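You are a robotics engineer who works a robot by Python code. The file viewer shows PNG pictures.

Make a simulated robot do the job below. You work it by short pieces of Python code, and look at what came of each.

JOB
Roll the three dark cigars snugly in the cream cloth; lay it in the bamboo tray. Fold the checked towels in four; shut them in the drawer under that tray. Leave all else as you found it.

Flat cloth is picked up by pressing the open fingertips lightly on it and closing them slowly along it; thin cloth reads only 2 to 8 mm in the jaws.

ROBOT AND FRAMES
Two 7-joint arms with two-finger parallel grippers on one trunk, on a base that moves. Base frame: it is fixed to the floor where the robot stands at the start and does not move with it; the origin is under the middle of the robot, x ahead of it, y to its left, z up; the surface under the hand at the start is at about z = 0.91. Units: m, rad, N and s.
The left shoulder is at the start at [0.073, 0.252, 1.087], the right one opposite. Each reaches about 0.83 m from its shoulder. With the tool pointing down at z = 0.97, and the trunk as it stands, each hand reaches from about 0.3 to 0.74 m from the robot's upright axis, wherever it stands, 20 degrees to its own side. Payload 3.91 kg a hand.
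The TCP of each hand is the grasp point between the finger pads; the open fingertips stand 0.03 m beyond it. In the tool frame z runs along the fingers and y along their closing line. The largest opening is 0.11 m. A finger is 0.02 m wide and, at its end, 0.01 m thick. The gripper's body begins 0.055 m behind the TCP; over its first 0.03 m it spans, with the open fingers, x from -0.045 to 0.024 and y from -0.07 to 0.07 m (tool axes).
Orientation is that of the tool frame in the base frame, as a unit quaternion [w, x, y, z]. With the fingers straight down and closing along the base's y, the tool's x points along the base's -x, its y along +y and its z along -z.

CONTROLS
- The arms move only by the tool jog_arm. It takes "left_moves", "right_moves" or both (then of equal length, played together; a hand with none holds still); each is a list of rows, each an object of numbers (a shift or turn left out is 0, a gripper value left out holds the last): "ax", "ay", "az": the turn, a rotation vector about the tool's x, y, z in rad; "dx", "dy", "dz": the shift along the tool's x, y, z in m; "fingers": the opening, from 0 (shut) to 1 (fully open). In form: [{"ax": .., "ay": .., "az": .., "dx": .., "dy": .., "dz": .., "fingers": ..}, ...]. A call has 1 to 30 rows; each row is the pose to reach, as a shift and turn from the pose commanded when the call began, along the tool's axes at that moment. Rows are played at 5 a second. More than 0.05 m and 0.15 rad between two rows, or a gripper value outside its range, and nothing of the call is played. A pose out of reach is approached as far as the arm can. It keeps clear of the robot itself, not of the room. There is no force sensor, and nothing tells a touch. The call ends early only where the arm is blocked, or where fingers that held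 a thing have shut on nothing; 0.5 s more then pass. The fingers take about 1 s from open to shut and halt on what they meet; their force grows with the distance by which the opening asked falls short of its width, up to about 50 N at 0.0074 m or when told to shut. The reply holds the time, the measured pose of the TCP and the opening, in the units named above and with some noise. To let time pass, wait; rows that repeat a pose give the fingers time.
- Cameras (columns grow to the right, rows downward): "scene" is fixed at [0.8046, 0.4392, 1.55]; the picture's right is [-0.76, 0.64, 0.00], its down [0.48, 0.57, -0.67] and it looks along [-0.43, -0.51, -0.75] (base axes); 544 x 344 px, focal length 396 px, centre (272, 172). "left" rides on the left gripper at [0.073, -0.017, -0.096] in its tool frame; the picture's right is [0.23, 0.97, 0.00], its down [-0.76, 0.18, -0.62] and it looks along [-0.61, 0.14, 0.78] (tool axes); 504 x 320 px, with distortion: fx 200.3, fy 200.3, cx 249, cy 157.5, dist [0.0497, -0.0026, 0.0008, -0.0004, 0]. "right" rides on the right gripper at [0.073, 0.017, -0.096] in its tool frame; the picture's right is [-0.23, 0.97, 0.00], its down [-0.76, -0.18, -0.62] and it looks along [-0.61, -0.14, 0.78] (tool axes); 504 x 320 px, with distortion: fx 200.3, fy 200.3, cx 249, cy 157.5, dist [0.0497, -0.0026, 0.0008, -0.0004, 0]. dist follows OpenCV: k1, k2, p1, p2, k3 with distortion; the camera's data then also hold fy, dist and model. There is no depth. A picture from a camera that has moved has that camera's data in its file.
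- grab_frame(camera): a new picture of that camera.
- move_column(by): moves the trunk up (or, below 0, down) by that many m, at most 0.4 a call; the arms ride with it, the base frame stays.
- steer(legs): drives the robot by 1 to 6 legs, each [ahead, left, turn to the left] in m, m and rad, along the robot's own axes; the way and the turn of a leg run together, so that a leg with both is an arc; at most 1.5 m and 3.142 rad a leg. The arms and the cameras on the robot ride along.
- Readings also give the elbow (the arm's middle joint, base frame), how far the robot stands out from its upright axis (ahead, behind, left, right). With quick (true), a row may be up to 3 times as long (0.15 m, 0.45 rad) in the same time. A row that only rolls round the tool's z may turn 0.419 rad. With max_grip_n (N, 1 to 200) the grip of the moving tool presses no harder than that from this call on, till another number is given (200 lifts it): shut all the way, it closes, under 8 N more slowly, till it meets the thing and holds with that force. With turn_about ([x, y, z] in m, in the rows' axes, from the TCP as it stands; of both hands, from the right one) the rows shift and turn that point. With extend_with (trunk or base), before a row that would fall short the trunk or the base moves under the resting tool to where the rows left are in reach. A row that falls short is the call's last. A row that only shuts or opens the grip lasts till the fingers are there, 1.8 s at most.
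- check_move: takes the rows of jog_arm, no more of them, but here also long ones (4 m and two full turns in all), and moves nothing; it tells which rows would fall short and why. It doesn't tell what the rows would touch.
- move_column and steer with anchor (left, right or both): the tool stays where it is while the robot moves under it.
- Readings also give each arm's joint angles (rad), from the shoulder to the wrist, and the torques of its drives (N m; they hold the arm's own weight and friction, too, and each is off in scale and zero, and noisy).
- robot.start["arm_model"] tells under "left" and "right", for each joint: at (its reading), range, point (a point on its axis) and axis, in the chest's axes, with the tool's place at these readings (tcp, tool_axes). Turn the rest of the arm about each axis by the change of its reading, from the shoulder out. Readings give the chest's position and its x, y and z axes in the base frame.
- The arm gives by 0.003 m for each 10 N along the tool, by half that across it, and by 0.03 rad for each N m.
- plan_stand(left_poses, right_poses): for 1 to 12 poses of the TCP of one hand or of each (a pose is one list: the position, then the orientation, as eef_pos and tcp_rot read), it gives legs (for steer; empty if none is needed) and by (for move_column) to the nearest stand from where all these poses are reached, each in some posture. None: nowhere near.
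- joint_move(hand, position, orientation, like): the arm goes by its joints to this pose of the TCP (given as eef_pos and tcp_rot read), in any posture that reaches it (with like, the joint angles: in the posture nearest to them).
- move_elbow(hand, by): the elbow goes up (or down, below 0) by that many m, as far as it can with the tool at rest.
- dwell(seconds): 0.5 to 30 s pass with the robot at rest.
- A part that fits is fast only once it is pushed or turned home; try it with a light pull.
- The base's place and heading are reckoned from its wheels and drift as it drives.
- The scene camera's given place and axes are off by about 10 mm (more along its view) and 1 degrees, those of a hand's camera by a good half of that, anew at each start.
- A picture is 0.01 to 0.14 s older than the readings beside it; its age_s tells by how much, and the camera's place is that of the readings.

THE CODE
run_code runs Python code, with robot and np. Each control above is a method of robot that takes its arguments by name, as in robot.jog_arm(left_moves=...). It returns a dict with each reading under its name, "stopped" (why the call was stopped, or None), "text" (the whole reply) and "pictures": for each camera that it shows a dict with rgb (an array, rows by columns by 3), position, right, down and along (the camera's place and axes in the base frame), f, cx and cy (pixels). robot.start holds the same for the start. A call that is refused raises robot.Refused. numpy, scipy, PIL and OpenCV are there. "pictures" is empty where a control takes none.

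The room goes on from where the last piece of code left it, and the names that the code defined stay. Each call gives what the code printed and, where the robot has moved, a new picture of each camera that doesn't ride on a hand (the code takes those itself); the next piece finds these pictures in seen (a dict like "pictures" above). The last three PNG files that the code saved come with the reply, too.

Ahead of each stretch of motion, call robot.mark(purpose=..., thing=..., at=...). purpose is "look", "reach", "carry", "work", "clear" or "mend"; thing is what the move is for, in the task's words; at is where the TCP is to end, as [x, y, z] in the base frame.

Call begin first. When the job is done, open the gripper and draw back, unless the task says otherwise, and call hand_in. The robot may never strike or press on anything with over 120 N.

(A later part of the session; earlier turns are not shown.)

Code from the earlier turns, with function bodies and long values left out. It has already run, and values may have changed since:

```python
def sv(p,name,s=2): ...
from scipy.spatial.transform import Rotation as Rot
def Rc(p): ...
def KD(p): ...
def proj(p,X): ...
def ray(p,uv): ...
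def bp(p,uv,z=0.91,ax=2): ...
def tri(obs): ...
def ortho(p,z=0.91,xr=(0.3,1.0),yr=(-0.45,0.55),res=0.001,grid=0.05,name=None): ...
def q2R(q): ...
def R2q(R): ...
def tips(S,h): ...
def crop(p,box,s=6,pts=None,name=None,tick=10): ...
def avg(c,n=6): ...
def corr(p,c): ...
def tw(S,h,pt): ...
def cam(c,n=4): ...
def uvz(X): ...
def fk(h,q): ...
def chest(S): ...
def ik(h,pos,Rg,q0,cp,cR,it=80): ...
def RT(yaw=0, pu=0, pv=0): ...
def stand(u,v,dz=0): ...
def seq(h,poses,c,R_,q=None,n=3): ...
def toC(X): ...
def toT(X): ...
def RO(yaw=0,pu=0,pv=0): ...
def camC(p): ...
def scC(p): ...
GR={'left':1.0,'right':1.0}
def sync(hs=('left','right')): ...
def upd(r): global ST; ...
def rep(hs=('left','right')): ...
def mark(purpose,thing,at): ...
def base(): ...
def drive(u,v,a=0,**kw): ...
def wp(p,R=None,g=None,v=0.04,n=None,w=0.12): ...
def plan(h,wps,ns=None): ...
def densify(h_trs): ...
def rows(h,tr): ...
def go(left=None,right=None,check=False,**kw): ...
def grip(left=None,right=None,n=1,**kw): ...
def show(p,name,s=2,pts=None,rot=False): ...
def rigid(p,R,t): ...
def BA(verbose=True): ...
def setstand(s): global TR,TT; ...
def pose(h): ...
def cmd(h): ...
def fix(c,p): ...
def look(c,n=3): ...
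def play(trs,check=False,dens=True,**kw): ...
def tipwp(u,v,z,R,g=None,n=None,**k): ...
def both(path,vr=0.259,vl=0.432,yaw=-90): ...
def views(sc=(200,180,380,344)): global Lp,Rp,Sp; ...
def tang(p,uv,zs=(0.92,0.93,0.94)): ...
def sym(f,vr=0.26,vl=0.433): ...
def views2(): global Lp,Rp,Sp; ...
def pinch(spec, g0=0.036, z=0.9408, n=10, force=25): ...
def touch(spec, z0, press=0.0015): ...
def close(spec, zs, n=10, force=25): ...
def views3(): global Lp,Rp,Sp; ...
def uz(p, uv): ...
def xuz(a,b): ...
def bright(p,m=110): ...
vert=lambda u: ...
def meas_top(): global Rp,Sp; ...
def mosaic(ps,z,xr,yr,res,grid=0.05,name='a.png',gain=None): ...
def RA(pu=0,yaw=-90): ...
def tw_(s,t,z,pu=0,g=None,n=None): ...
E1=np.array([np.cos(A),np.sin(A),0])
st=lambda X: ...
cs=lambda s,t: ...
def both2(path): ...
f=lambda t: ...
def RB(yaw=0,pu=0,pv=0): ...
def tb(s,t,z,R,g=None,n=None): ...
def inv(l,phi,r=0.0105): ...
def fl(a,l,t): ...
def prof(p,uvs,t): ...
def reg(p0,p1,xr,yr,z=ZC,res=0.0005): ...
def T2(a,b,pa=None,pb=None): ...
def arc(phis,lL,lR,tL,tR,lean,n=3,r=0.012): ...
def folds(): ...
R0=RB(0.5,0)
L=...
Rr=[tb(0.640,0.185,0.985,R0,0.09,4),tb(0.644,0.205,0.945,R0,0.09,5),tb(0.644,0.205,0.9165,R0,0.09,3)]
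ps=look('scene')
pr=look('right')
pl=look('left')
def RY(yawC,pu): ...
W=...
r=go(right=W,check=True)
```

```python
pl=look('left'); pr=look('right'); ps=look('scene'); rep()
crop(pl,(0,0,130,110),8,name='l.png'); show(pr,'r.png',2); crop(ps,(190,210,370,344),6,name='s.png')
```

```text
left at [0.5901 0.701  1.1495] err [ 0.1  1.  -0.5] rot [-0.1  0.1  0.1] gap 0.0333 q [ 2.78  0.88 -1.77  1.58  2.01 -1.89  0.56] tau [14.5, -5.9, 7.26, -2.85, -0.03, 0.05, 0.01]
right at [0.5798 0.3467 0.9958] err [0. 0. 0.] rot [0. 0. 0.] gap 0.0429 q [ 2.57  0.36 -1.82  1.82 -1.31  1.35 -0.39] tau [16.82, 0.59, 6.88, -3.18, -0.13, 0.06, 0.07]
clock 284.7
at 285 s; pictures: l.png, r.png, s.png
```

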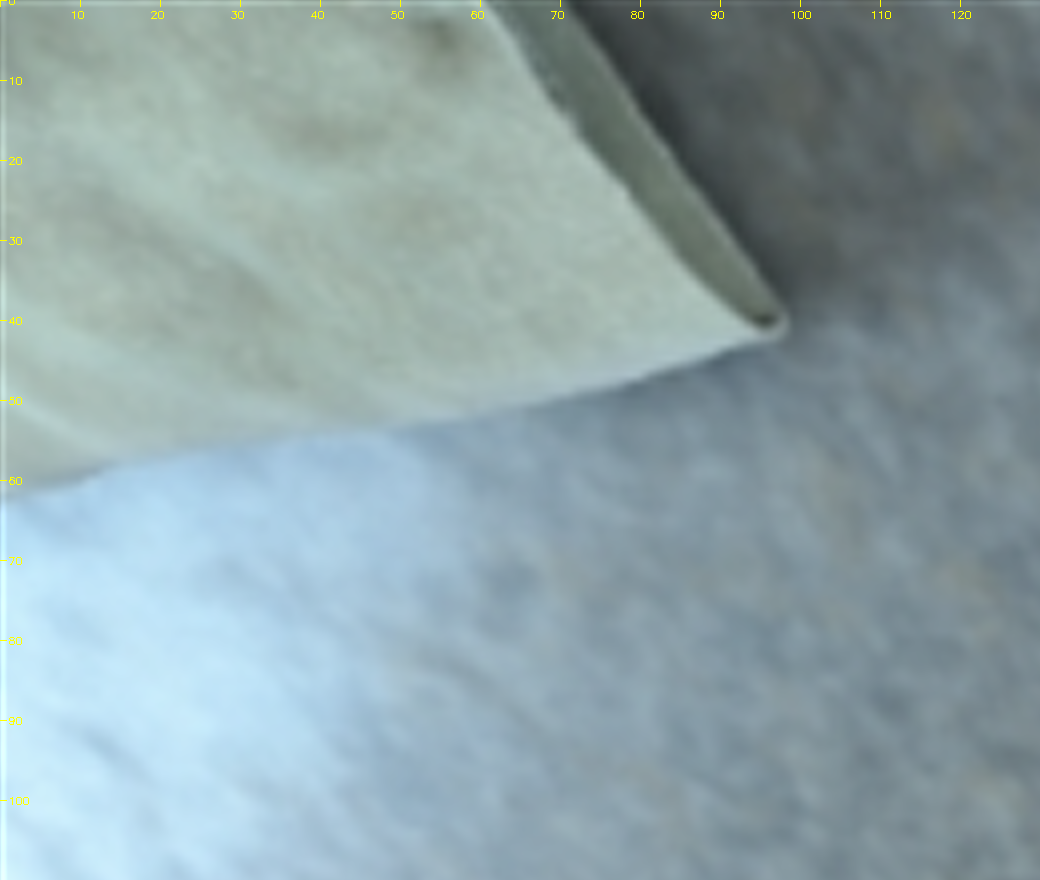

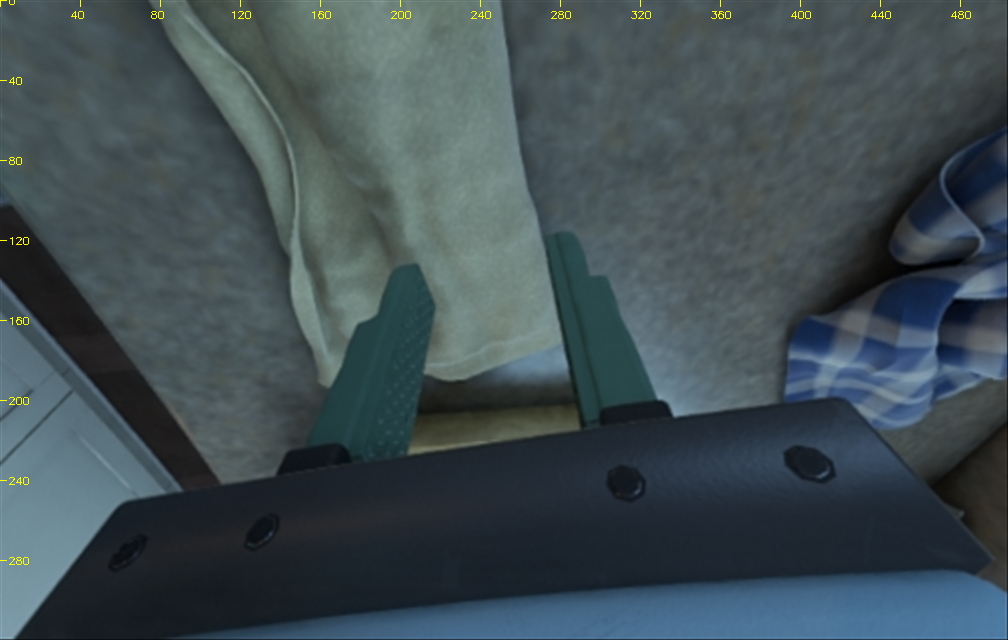

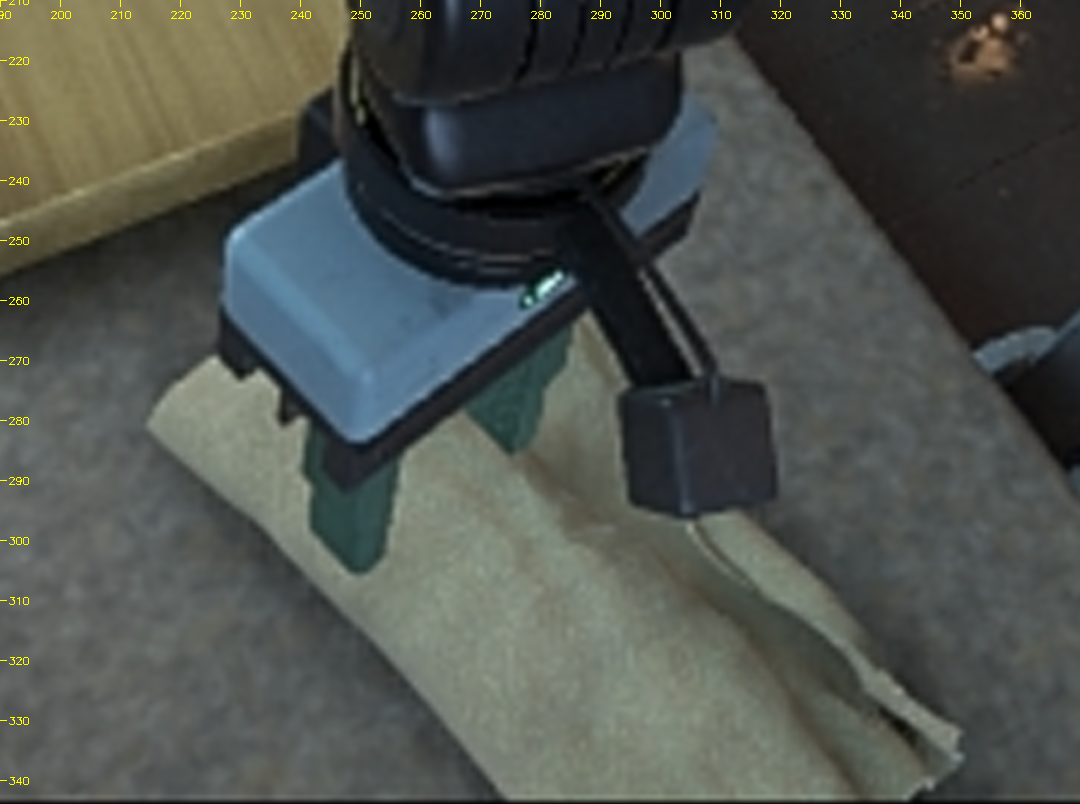

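```python
print('tail R',st(bp(pr,[[160,192],[146,140],[145,90],[120,40],[80,0]],0.922)))
print('front R',st(bp(pr,[[280,170],[265,100],[250,0]],0.92)),'front S',st(bp(ps,[[214,281],[245,309],[274,343]],0.92)))
print('tail S',st(bp(ps,[[350,335],[335,317],[315,298]],0.922)))
mark('mend','cream cloth',[*cs(0.58,0.2),1.0])
L=[wp([0.53,0.58,1.08],RO(-50,0,0),0.03,n=4),tb(0.60,0.305,0.97,RB(0,0),0.03,5)]
Rr=[tb(0.625,0.15,0.985,RB(0,-5),0.035,4),tb(0.60,0.11,0.97,RB(0,0),0.03,5)]
r=go(left=L,right=Rr,check=True); print(r['text'][:300])
if 'every row' in r['text']: go(left=L,right=Rr,max_grip_n=25)
pl=look('left'); pr=look('right'); ps=look('scene'); rep()
crop(pl,(190,40,370,200),6,name='l.png'); show(pr,'r.png',2); crop(ps,(190,210,370,344),6,name='s.png')
```

```text
tail R [[0.5495, 0.122], [0.5708, 0.183], [0.5937, 0.2213], [0.5971, 0.2537], [0.5892, 0.2757]]
front R [[0.68, 0.0976], [0.681, 0.1834], [0.6856, 0.2517]] front S [[0.6852, 0.1001], [0.6803, 0.1727], [0.6844, 0.243]]
tail S [[0.5927, 0.3177], [0.5874, 0.2836], [0.5864, 0.2405]]
13 rows: every row is in reach
every row is in reach
left at [0.4994 0.4526 0.9999] err [ 0.4  0.9 -0.1] rot [ 0.   0.3 -0. ] gap 0.0302 q [ 2.5   0.46 -1.68  2.03  1.92 -1.48  0.23] tau [14.63, -0.21, 7.09, -2.84, -0.1, 0.17, -0.06]
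right at [0.5501 0.2641 0.9997] err [-0.1  0.6 -0.3] rot [-0.1 -0.2 -0. ] gap 0.0319 q [ 2.58  0.59 -1.82  1.95 -1.2   1.46 -0.55] tau [15.4, -0.32, 7.19, -2.92, 0.07, 0.31, 0.09]
clock 288.0
at 288 s; pictures: scene, l.png, r.png, s.png
```

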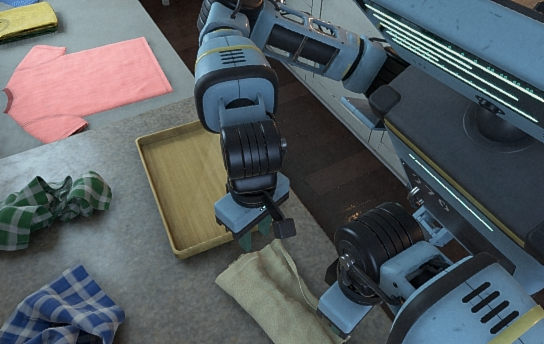

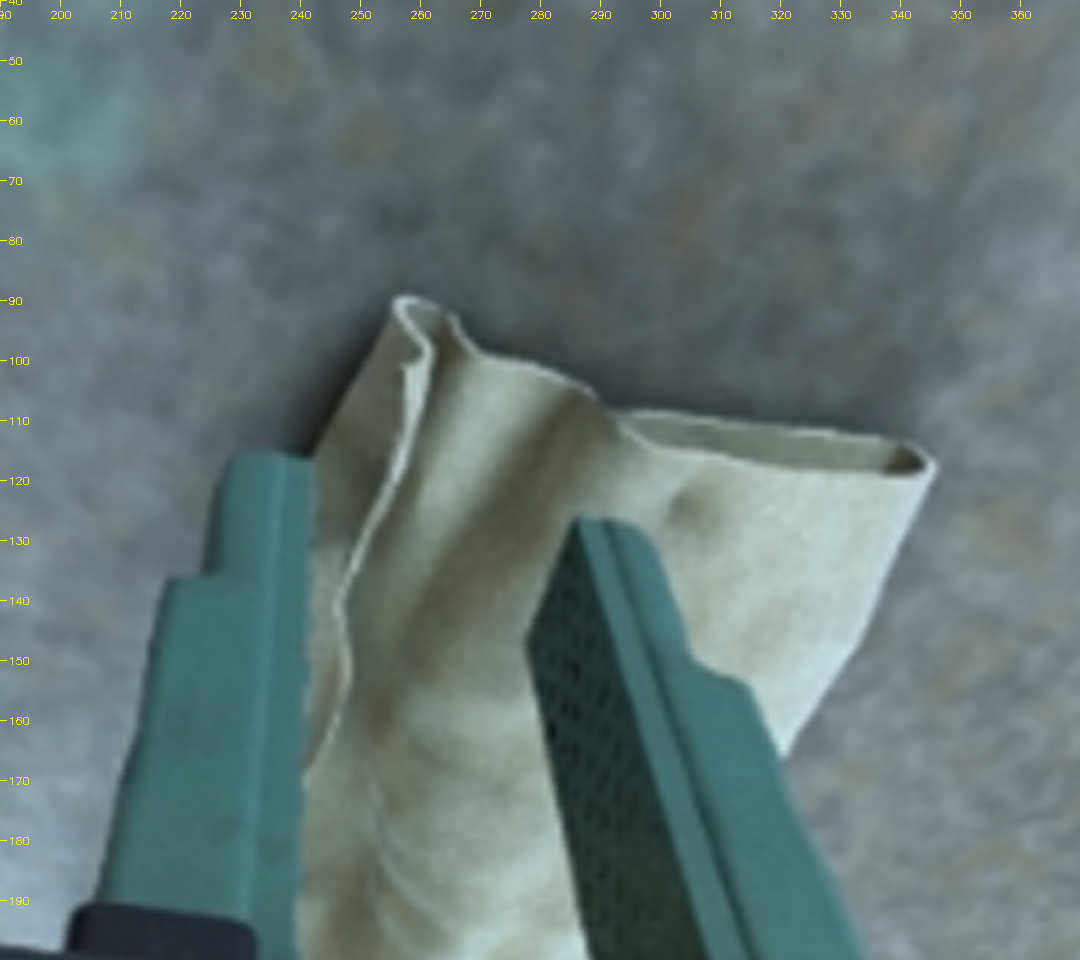

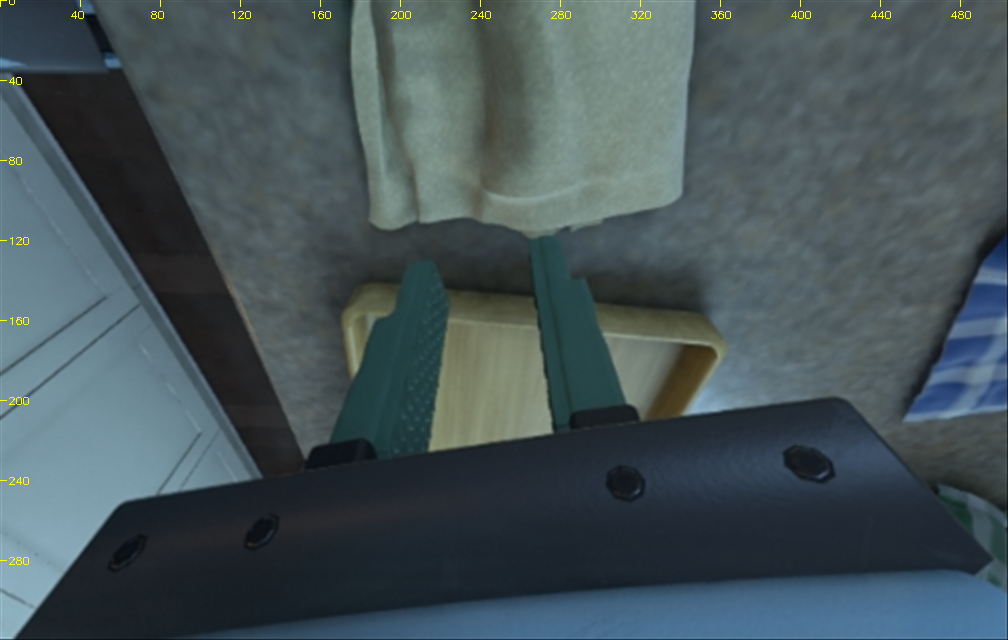

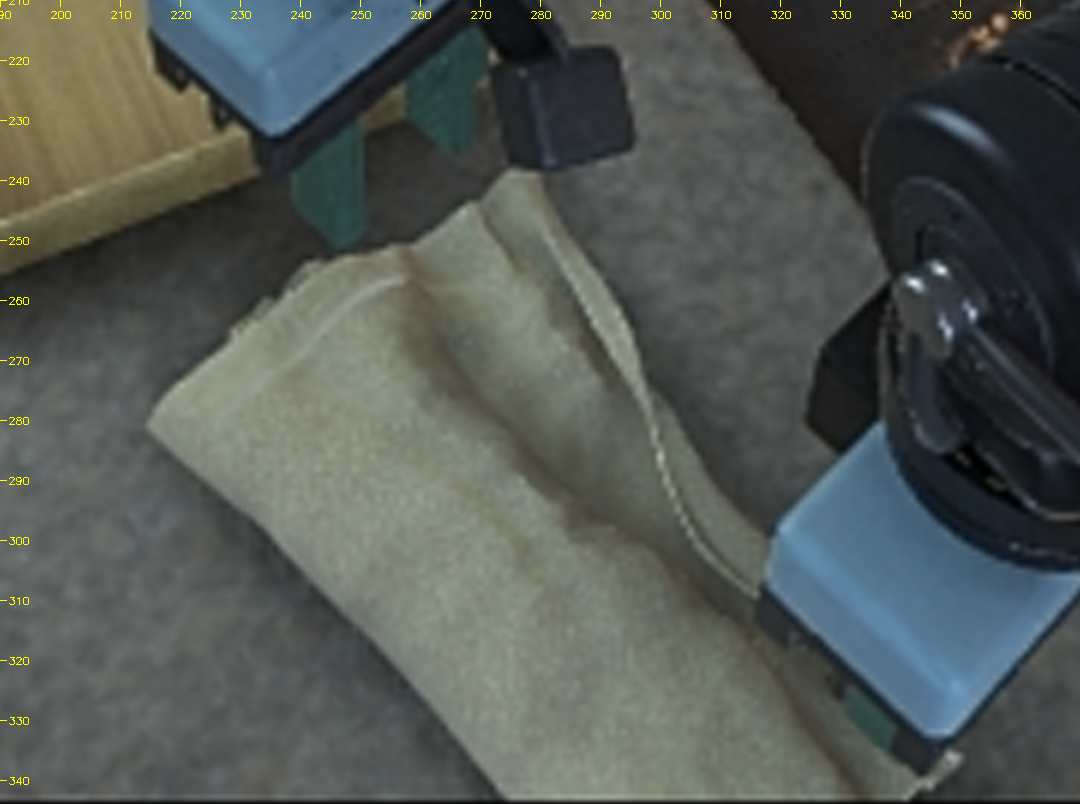

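```python
pl=look('left'); pr=look('right'); ps=look('scene'); rep()
print('L hem',st(bp(pl,[[256,90],[262,99],[258,101],[257,118],[248,140],[264,92],[270,99]],0.915)))
print('L hem z.928',st(bp(pl,[[262,99],[258,101],[257,118],[248,140]],0.928)))
print([(float(a),float(b)) for a,b in prof(pl,[[256,90],[262,99],[258,101],[264,92],[270,99],[285,103],[292,109],[298,115],[346,117]],0.319)])
for a,b in [([275,238],[186,112]),([269,243],[209,111]),([258,251],[238,109]),([214.5,281],[341,97])]:
    X,e=tri([(ps,a),(pr,b)]); print(st(np.array([X])),round(X[2],4),e)
crop(pr,(160,20,260,130),9,name='r.png'); crop(ps,(250,225,320,300),12,name='s.png')
```

```text
left at [0.4994 0.4526 0.9999] err [ 0.4  0.9 -0.1] rot [ 0.   0.3 -0. ] gap 0.0302 q [ 2.5   0.46 -1.68  2.03  1.92 -1.48  0.23] tau [14.63, -0.21, 7.09, -2.84, -0.1, 0.17, -0.06]
right at [0.5501 0.2641 0.9997] err [-0.1  0.6 -0.3] rot [-0.1 -0.2 -0. ] gap 0.0319 q [ 2.58  0.59 -1.82  1.95 -1.2   1.46 -0.55] tau [15.4, -0.32, 7.19, -2.92, 0.07, 0.31, 0.09]
clock 288.0
L hem [[0.5957, 0.3168], [0.6032, 0.3098], [0.6, 0.3072], [0.6034, 0.2899], [0.6002, 0.2625], [0.6032, 0.3166], [0.6104, 0.3114]]
L hem z.928 [[0.6011, 0.3149], [0.5982, 0.3124], [0.6013, 0.2964], [0.5984, 0.2709]]
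[(0.5949, 0.9214), (0.5994, 0.9387), (0.5958, 0.9445), (0.6021, 0.9219), (0.6064, 0.935), (0.6192, 0.9367), (0.6237, 0.9461), (0.6269, 0.9552), (0.6731, 0.9395)]
[[0.5406, 0.1072]] 0.9 [0.0032, 0.0032]
[[0.5694, 0.1159]] 0.926 [0.0006, 0.0006]
[[0.5946, 0.1129]] 0.9258 [0.0002, 0.0002]
[[0.684, 0.0994]] 0.9179 [0.0003, 0.0003]
at 288 s; pictures: r.png, s.png
```

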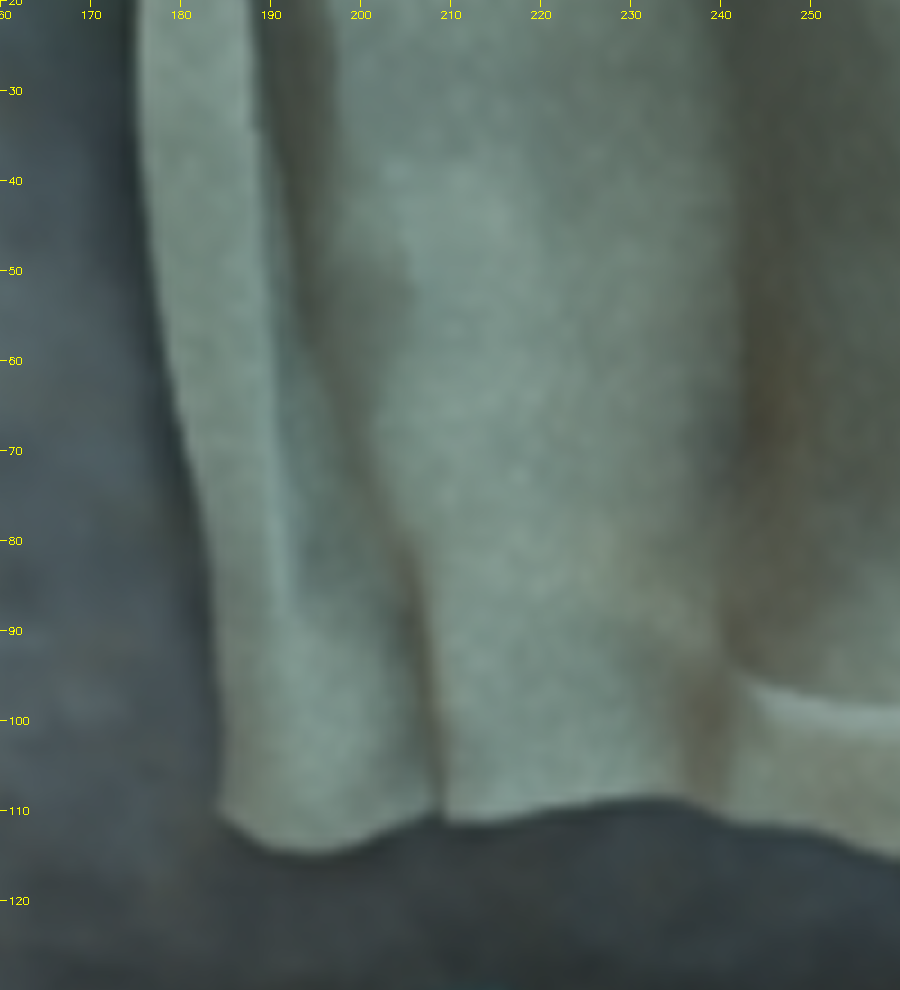

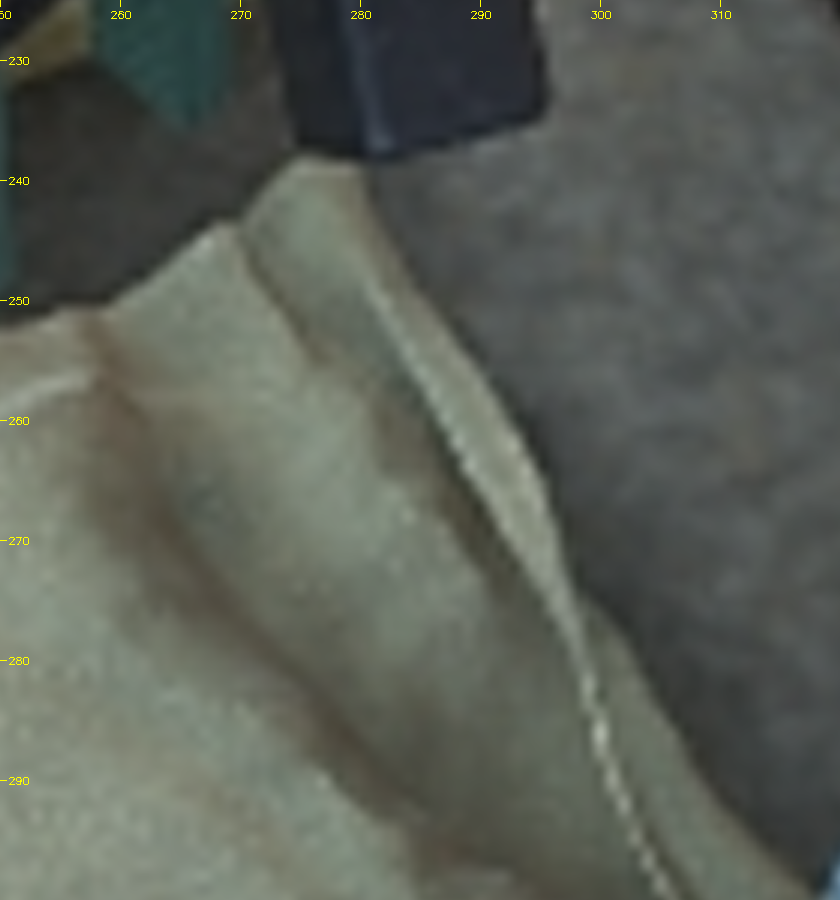

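```python
R0=RB(0,0)
L=[tb(0.597,0.305,0.945,R0,0.024,3),tb(0.597,0.305,0.9185,R0,0.024,4)]
Rr=[tb(0.556,0.123,0.945,R0,0.03,3),tb(0.556,0.123,0.9135,R0,0.03,4)]
r=go(left=L,right=Rr,check=True); print(r['text'][:300])
if 'every row' in r['text']: go(left=L,right=Rr)
rep()
pl=look('left'); pr=look('right')
crop(pl,(190,60,350,200),6,name='l.png'); crop(pr,(150,30,330,180),6,name='r.png')
```

```text
7 rows: every row is in reach
every row is in reach
left at [0.4961 0.4511 0.9487] err [-0.   0.3  0.2] rot [0.1 0.1 0.2] gap 0.0232 q [ 2.43  0.45 -1.75  2.08  1.81 -1.4   0.27] tau [14.97, -0.69, 7.2, -1.59, -0.05, 0.08, 0.03]
right at [0.5048 0.2644 0.9437] err [ 0.5 -0.1  0.2] rot [0.1 0.1 0.2] gap 0.0319 q [ 2.53  0.62 -1.87  2.15 -1.31  1.35 -0.38] tau [14.5, -0.31, 6.95, -2.09, -0.01, 0.18, 0.09]
clock 289.8
at 290 s; pictures: scene, l.png, r.png
```

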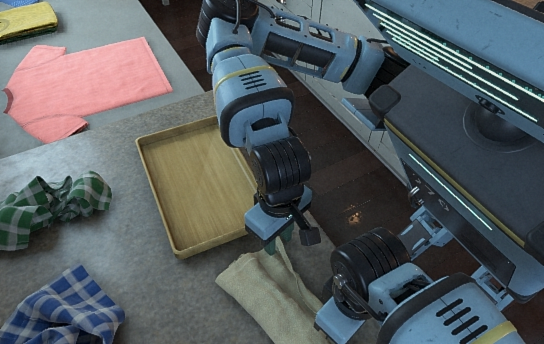

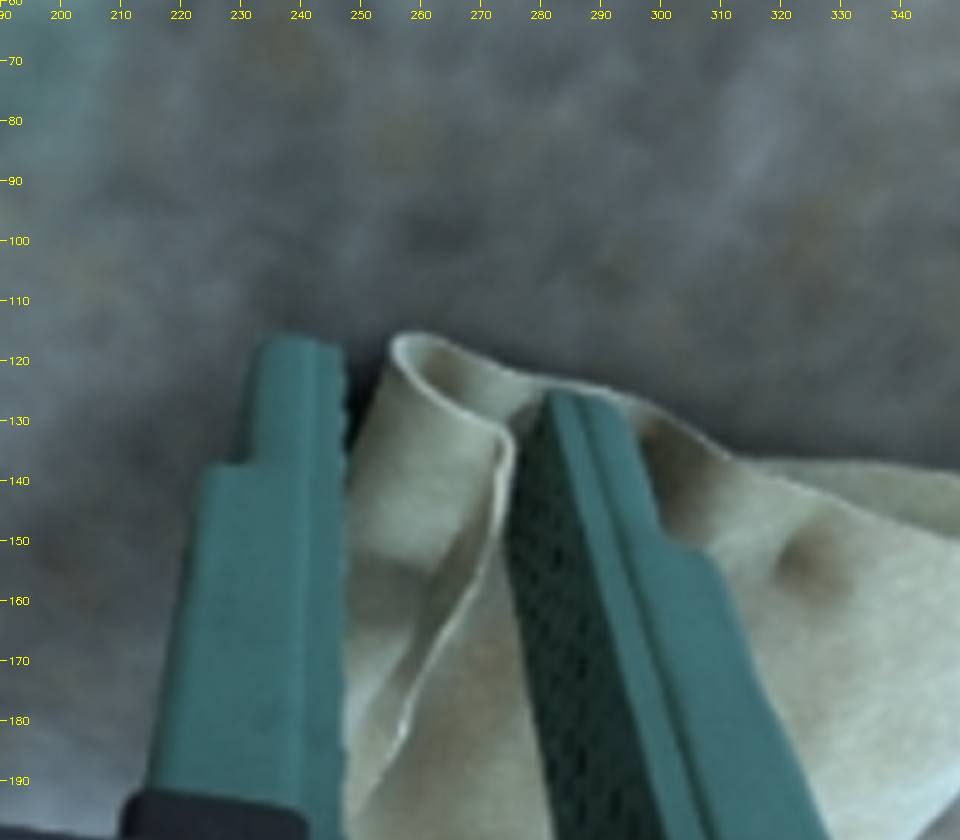

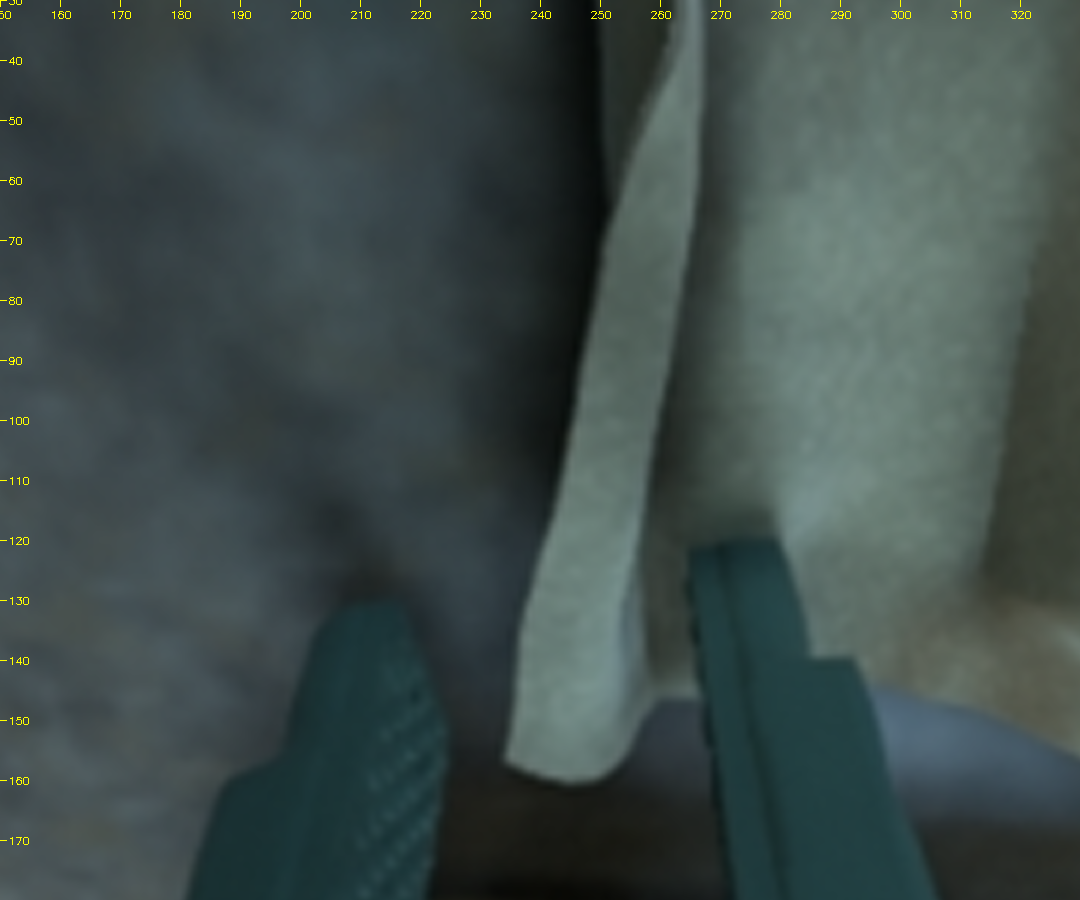

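```python
close({'left':tuple(0.004*E1[:2]),'right':tuple(0.008*E1[:2])},{'left':0.951,'right':0.9455},n=5)
H=0.672
L,Rr=arc([165,145,120,95,70],0.102,0.126,0.303,[0.120,0.116,0.112,0.110,0.110],0,n=3)
r=go(left=L,right=Rr,check=True); print(r['text'][:300])
if 'every row' in r['text']: go(left=L,right=Rr)
pl=look('left'); pr=look('right'); ps=look('scene'); rep()
crop(pl,(130,20,350,200),5,name='l.png'); show(pr,'r.png',2); crop(ps,(160,210,340,344),6,name='s.png')
```

```text
left at [0.5005 0.4523 0.9512] err [0.5 0.4 0.2] rot [ 0.2  0.1 -0. ] gap 0.0023 q [ 2.43  0.45 -1.75  2.06  1.82 -1.41  0.25] tau [15.33, -1.01, 7.38, -1.92, -0.09, 0.1, 0.02]
right at [0.5123 0.2663 0.9458] err [ 0.3 -0.3  0.3] rot [ 0.1  0.1 -0. ] gap 0.002 q [ 2.52  0.61 -1.87  2.12 -1.3   1.35 -0.4 ] tau [14.92, 0.03, 6.29, -1.85, -0.08, 0.13, 0.0]
clock 291.8
15 rows: every row is in reach
every row is in reach
left at [0.6096 0.4804 1.0317] err [ 0.9  1.  -0.3] rot [ 0.  0. -0.] gap 0.0023 q [ 2.49  0.44 -1.69  1.63  1.92 -1.6  -0.14] tau [18.19, -0.55, 7.93, -2.31, -0.15, 0.1, 0.03]
right at [0.6676 0.2952 1.0542] err [ 0.3 -0.1 -0.3] rot [-0.1 -0.1  0.2] gap 0.002 q [ 2.55  0.33 -1.78  1.32 -1.16  1.62 -0.87] tau [19.19, 1.41, 6.98, -2.57, -0.18, 0.12, 0.02]
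clock 295.3
at 296 s; pictures: scene, l.png, r.png, s.png
```

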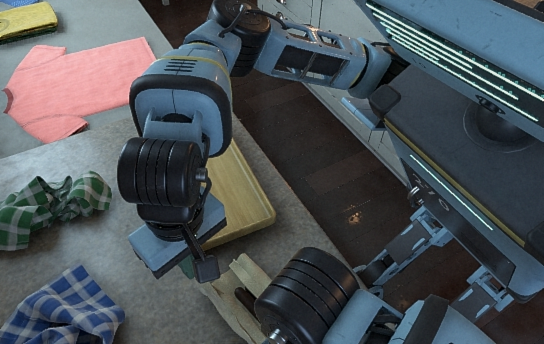

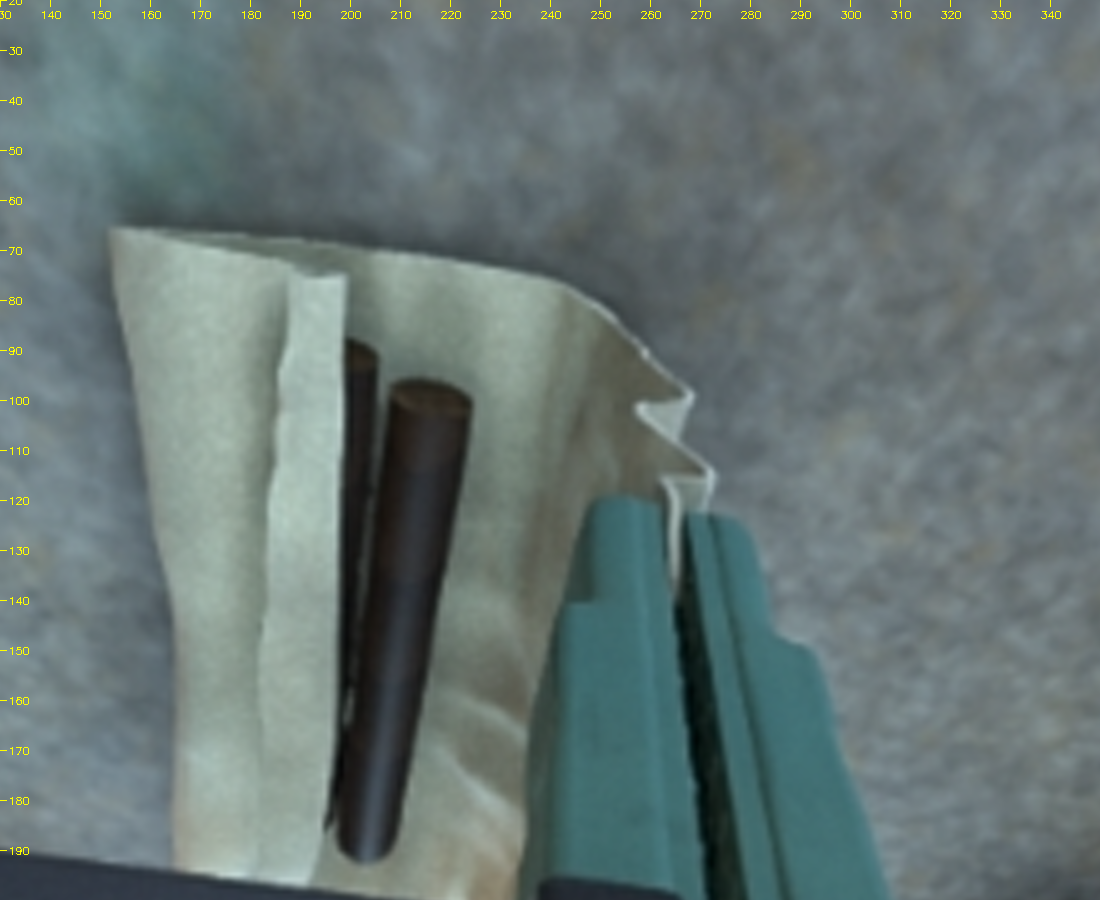

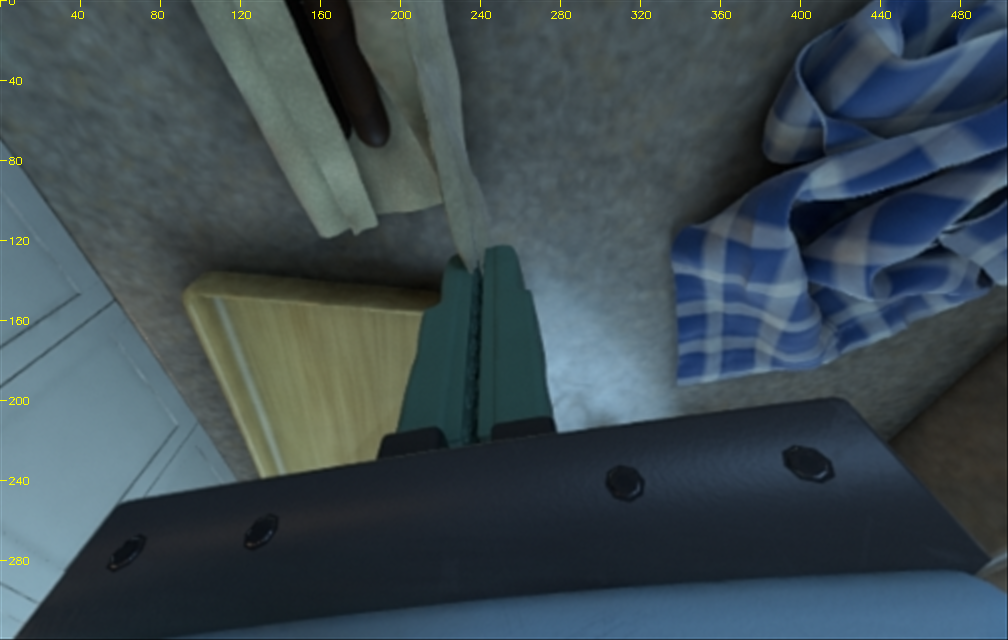

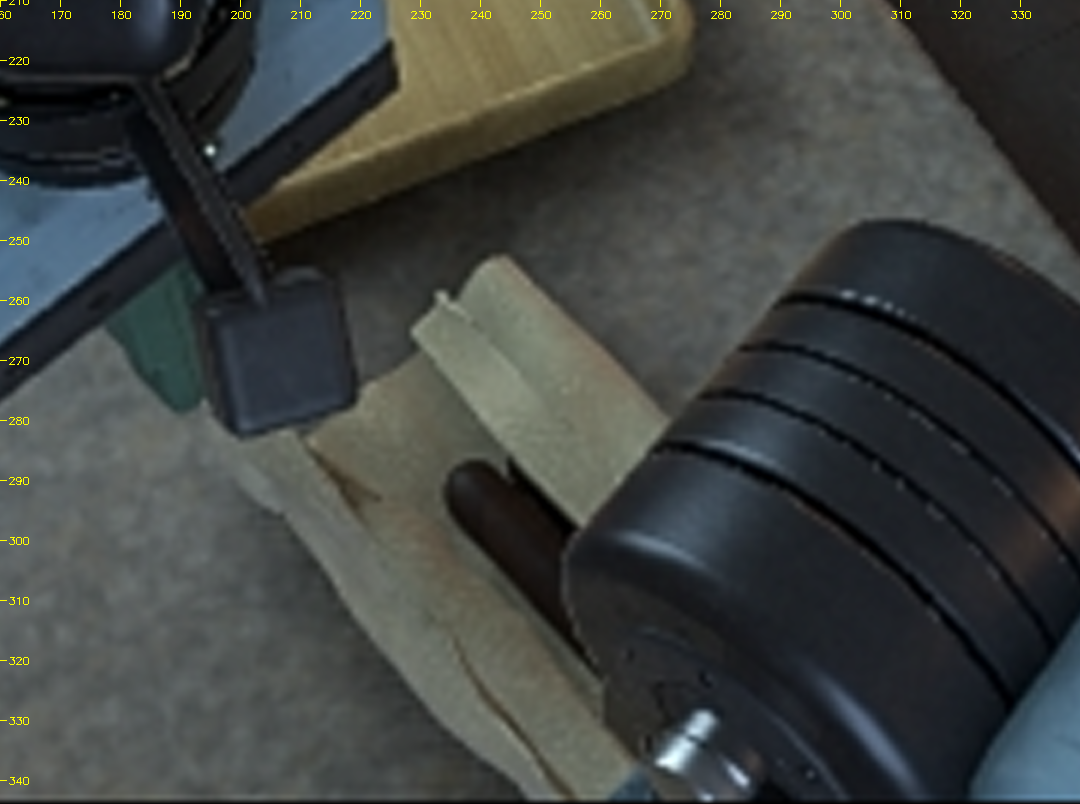

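```python
print('cig L',st(bp(pl,[[216,98],[203,191],[199,90]],0.9215)),'flap fold',st(bp(pl,[[199,76],[197,150]],0.931)),'rear',st(bp(pl,[[152,66],[161,130],[164,180]],0.919)))
H=0.663
L,Rr=arc([52,35,20,9],[0.122,0.135,0.143,0.148],[0.140,0.147,0.151,0.154],0.305,0.108,[0,-3,-5,-5],n=3)
r=go(left=L,right=Rr,check=True); print(r['text'][:300])
if 'every row' in r['text']: go(left=L,right=Rr)
pl=look('left'); pr=look('right'); ps=look('scene'); rep()
crop(pl,(40,20,320,200),4,name='l.png'); show(pr,'r.png',2); crop(ps,(140,210,320,344),6,name='s.png')
```

```text
cig L [[0.6733, 0.2882], [0.6712, 0.1385], [0.6553, 0.2928]] flap fold [[0.6561, 0.31], [0.6591, 0.2222]] rear [[0.6101, 0.3049], [0.6144, 0.2335], [0.6146, 0.148]]
12 rows: every row is in reach
every row is in reach
left at [0.6987 0.5073 0.9648] err [ 0.3  1.5 -0.1] rot [-0.2  0.2 -0. ] gap 0.0023 q [ 2.35  0.39 -1.76  1.38  1.73 -1.49 -0.35] tau [19.63, -0.65, 7.54, -1.79, -0.26, 0.07, 0.06]
right at [0.7556 0.3177 0.9653] err [-0.1  0.5 -0.5] rot [-0.2  0.1  0.1] gap 0.002 q [ 2.34  0.14 -1.82  0.95 -1.3   1.46 -1.06] tau [21.53, 1.23, 5.67, -3.14, -0.23, 0.12, -0.08]
clock 298.4
at 298 s; pictures: scene, l.png, r.png, s.png
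```

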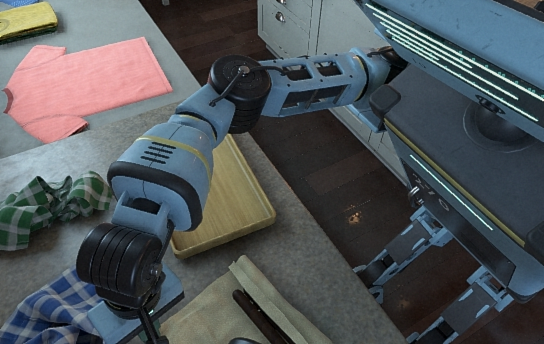

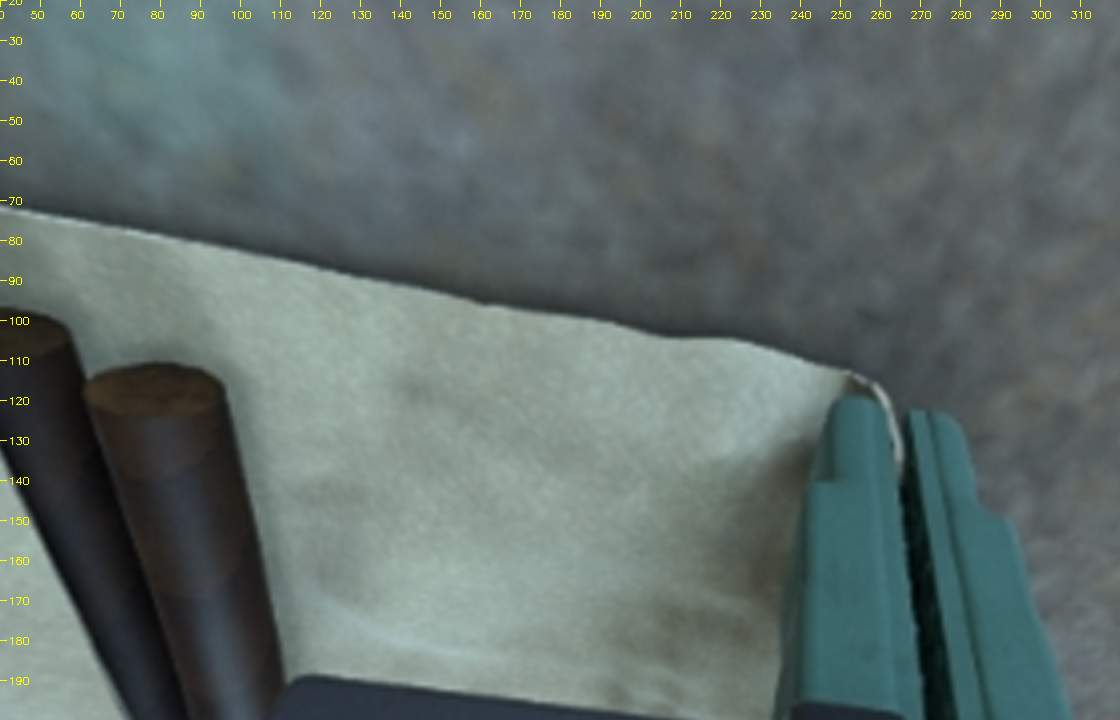

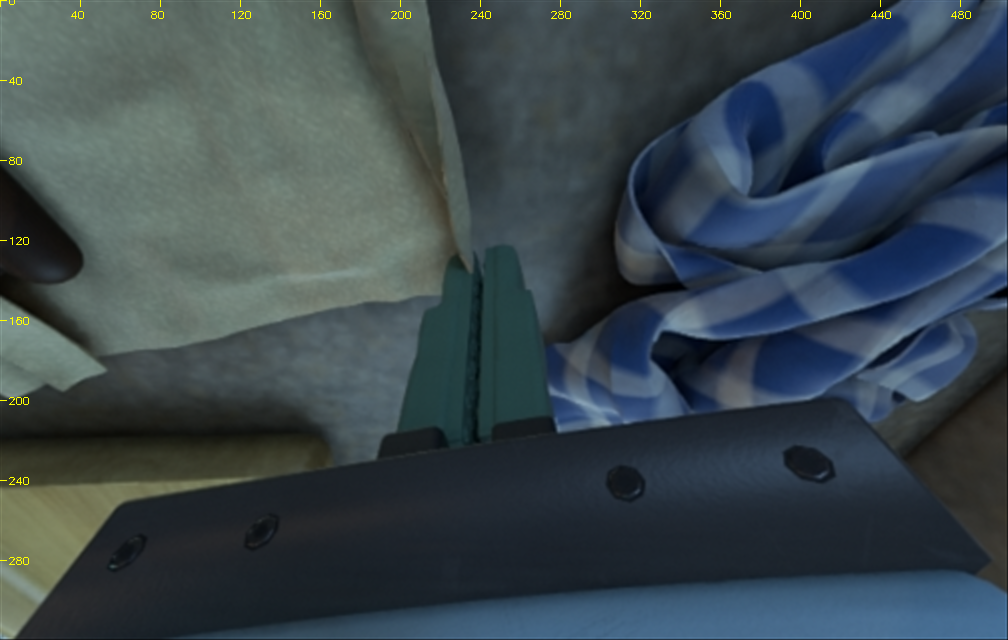

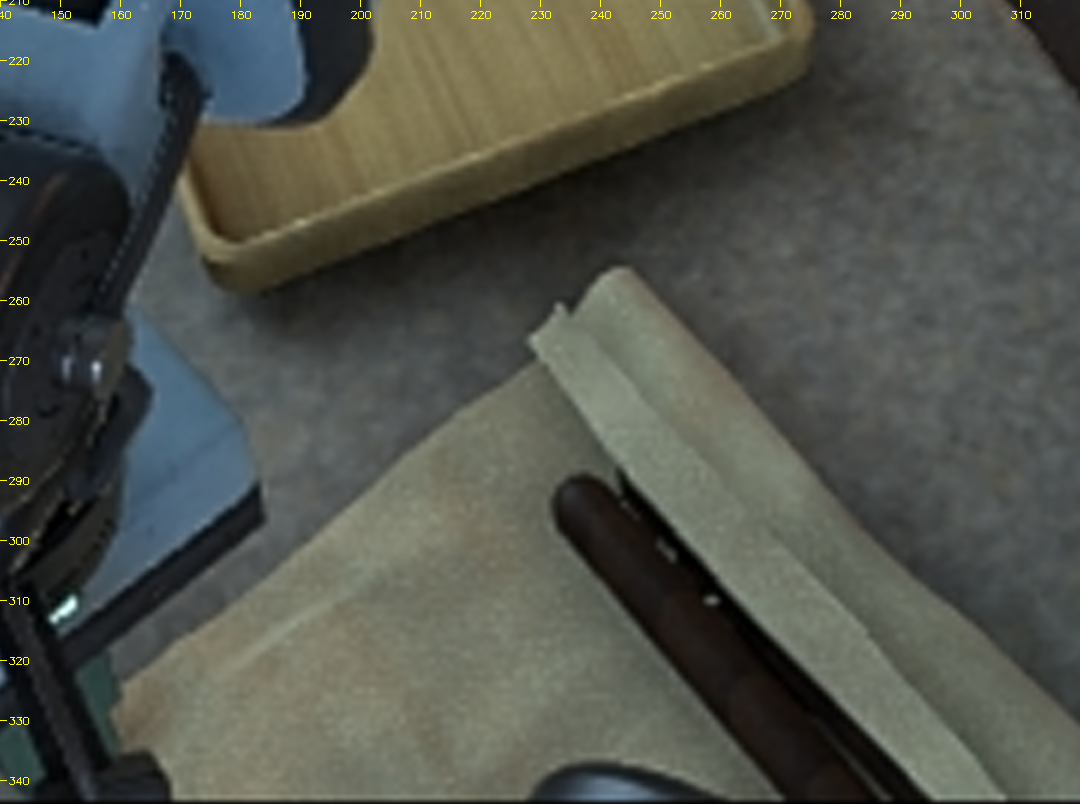

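```python
print('cig L',st(bp(pl,[[79,117],[62,117],[96,117],[45,103],[100,195]],0.9215)))
print('cig R',st(bp(pr,[[30,135],[41,128],[0,82]],0.9215)))
print('cig S',st(bp(ps,[[236,292],[258,320],[278,343]],0.9215)))
print('flap fold S',st(bp(ps,[[228,267],[245,290],[270,318],[295,343]],0.931)))
print('rear S',st(bp(ps,[[245,255],[265,279],[290,305],[319,329]],0.921)))
print('edges',st(bp(pl,[[40,72],[160,95],[240,110]],0.914)),st(bp(ps,[[228,271],[195,298]],0.914)))
for h in('left','right'):
    p,R=pose(h); print(h,st(np.array([p+0.03*R[:,2]])),(p+0.03*R[:,2])[2])
```

```text
cig L [[0.686, 0.2899], [0.676, 0.288], [0.6962, 0.2919], [0.6699, 0.2969], [0.6816, 0.207]]
cig R [[0.6759, 0.1406], [0.6859, 0.1434], [0.6895, 0.1727]]
cig S [[0.672, 0.1414], [0.678, 0.2007], [0.6804, 0.2476]]
flap fold S [[0.6545, 0.1018], [0.6616, 0.1528], [0.6648, 0.2143], [0.6646, 0.2675]]
rear S [[0.6148, 0.1008], [0.6213, 0.1584], [0.624, 0.2194], [0.6196, 0.2778]]
edges [[0.6691, 0.3137], [0.7363, 0.3128], [0.7941, 0.3118]] [[0.6545, 0.1001], [0.7254, 0.0988]]
left [[0.8097, 0.3064]] 0.9348677840276568
right [[0.815, 0.1084]] 0.9354333516913363
at 298 s; pictures: none, as the robot has not moved
```

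```python
H=0.669
mark('work','cream cloth',[*cs(0.66,0.2),1.06])
L,Rr=arc([22,40,60,80,100],[0.140,0.140,0.141,0.141,0.141],0.146,0.305,0.107,[-4,-2,0,0,-3],n=3,r=0.0103)
r=go(left=L,right=Rr,check=True); print(r['text'][:300])
if 'every row' in r['text']: go(left=L,right=Rr)
pl=look('left'); pr=look('right'); ps=look('scene'); rep()
crop(pl,(150,20,330,200),6,name='l.png'); show(pr,'r.png',2); crop(ps,(160,210,340,344),6,name='s.png')
```

```text
15 rows: every row is in reach
every row is in reach
left at [0.554  0.467  1.0745] err [ 0.7  0.7 -0.7] rot [-0.3  0.3  0.2] gap 0.0023 q [ 2.58  0.46 -1.62  1.8   1.98 -1.63  0.04] tau [15.37, 0.17, 7.35, -3.1, -0.03, -0.35, -0.04]
right at [0.6041 0.2758 1.0802] err [-0.2  0.7  0.1] rot [-0.  -0.   0.2] gap 0.002 q [ 2.64  0.49 -1.73  1.65 -1.14  1.6  -0.7 ] tau [16.83, 1.17, 6.4, -3.21, -0.49, 0.36, 0.12]
clock 302.1
at 302 s; pictures: scene, l.png, r.png, s.png
```

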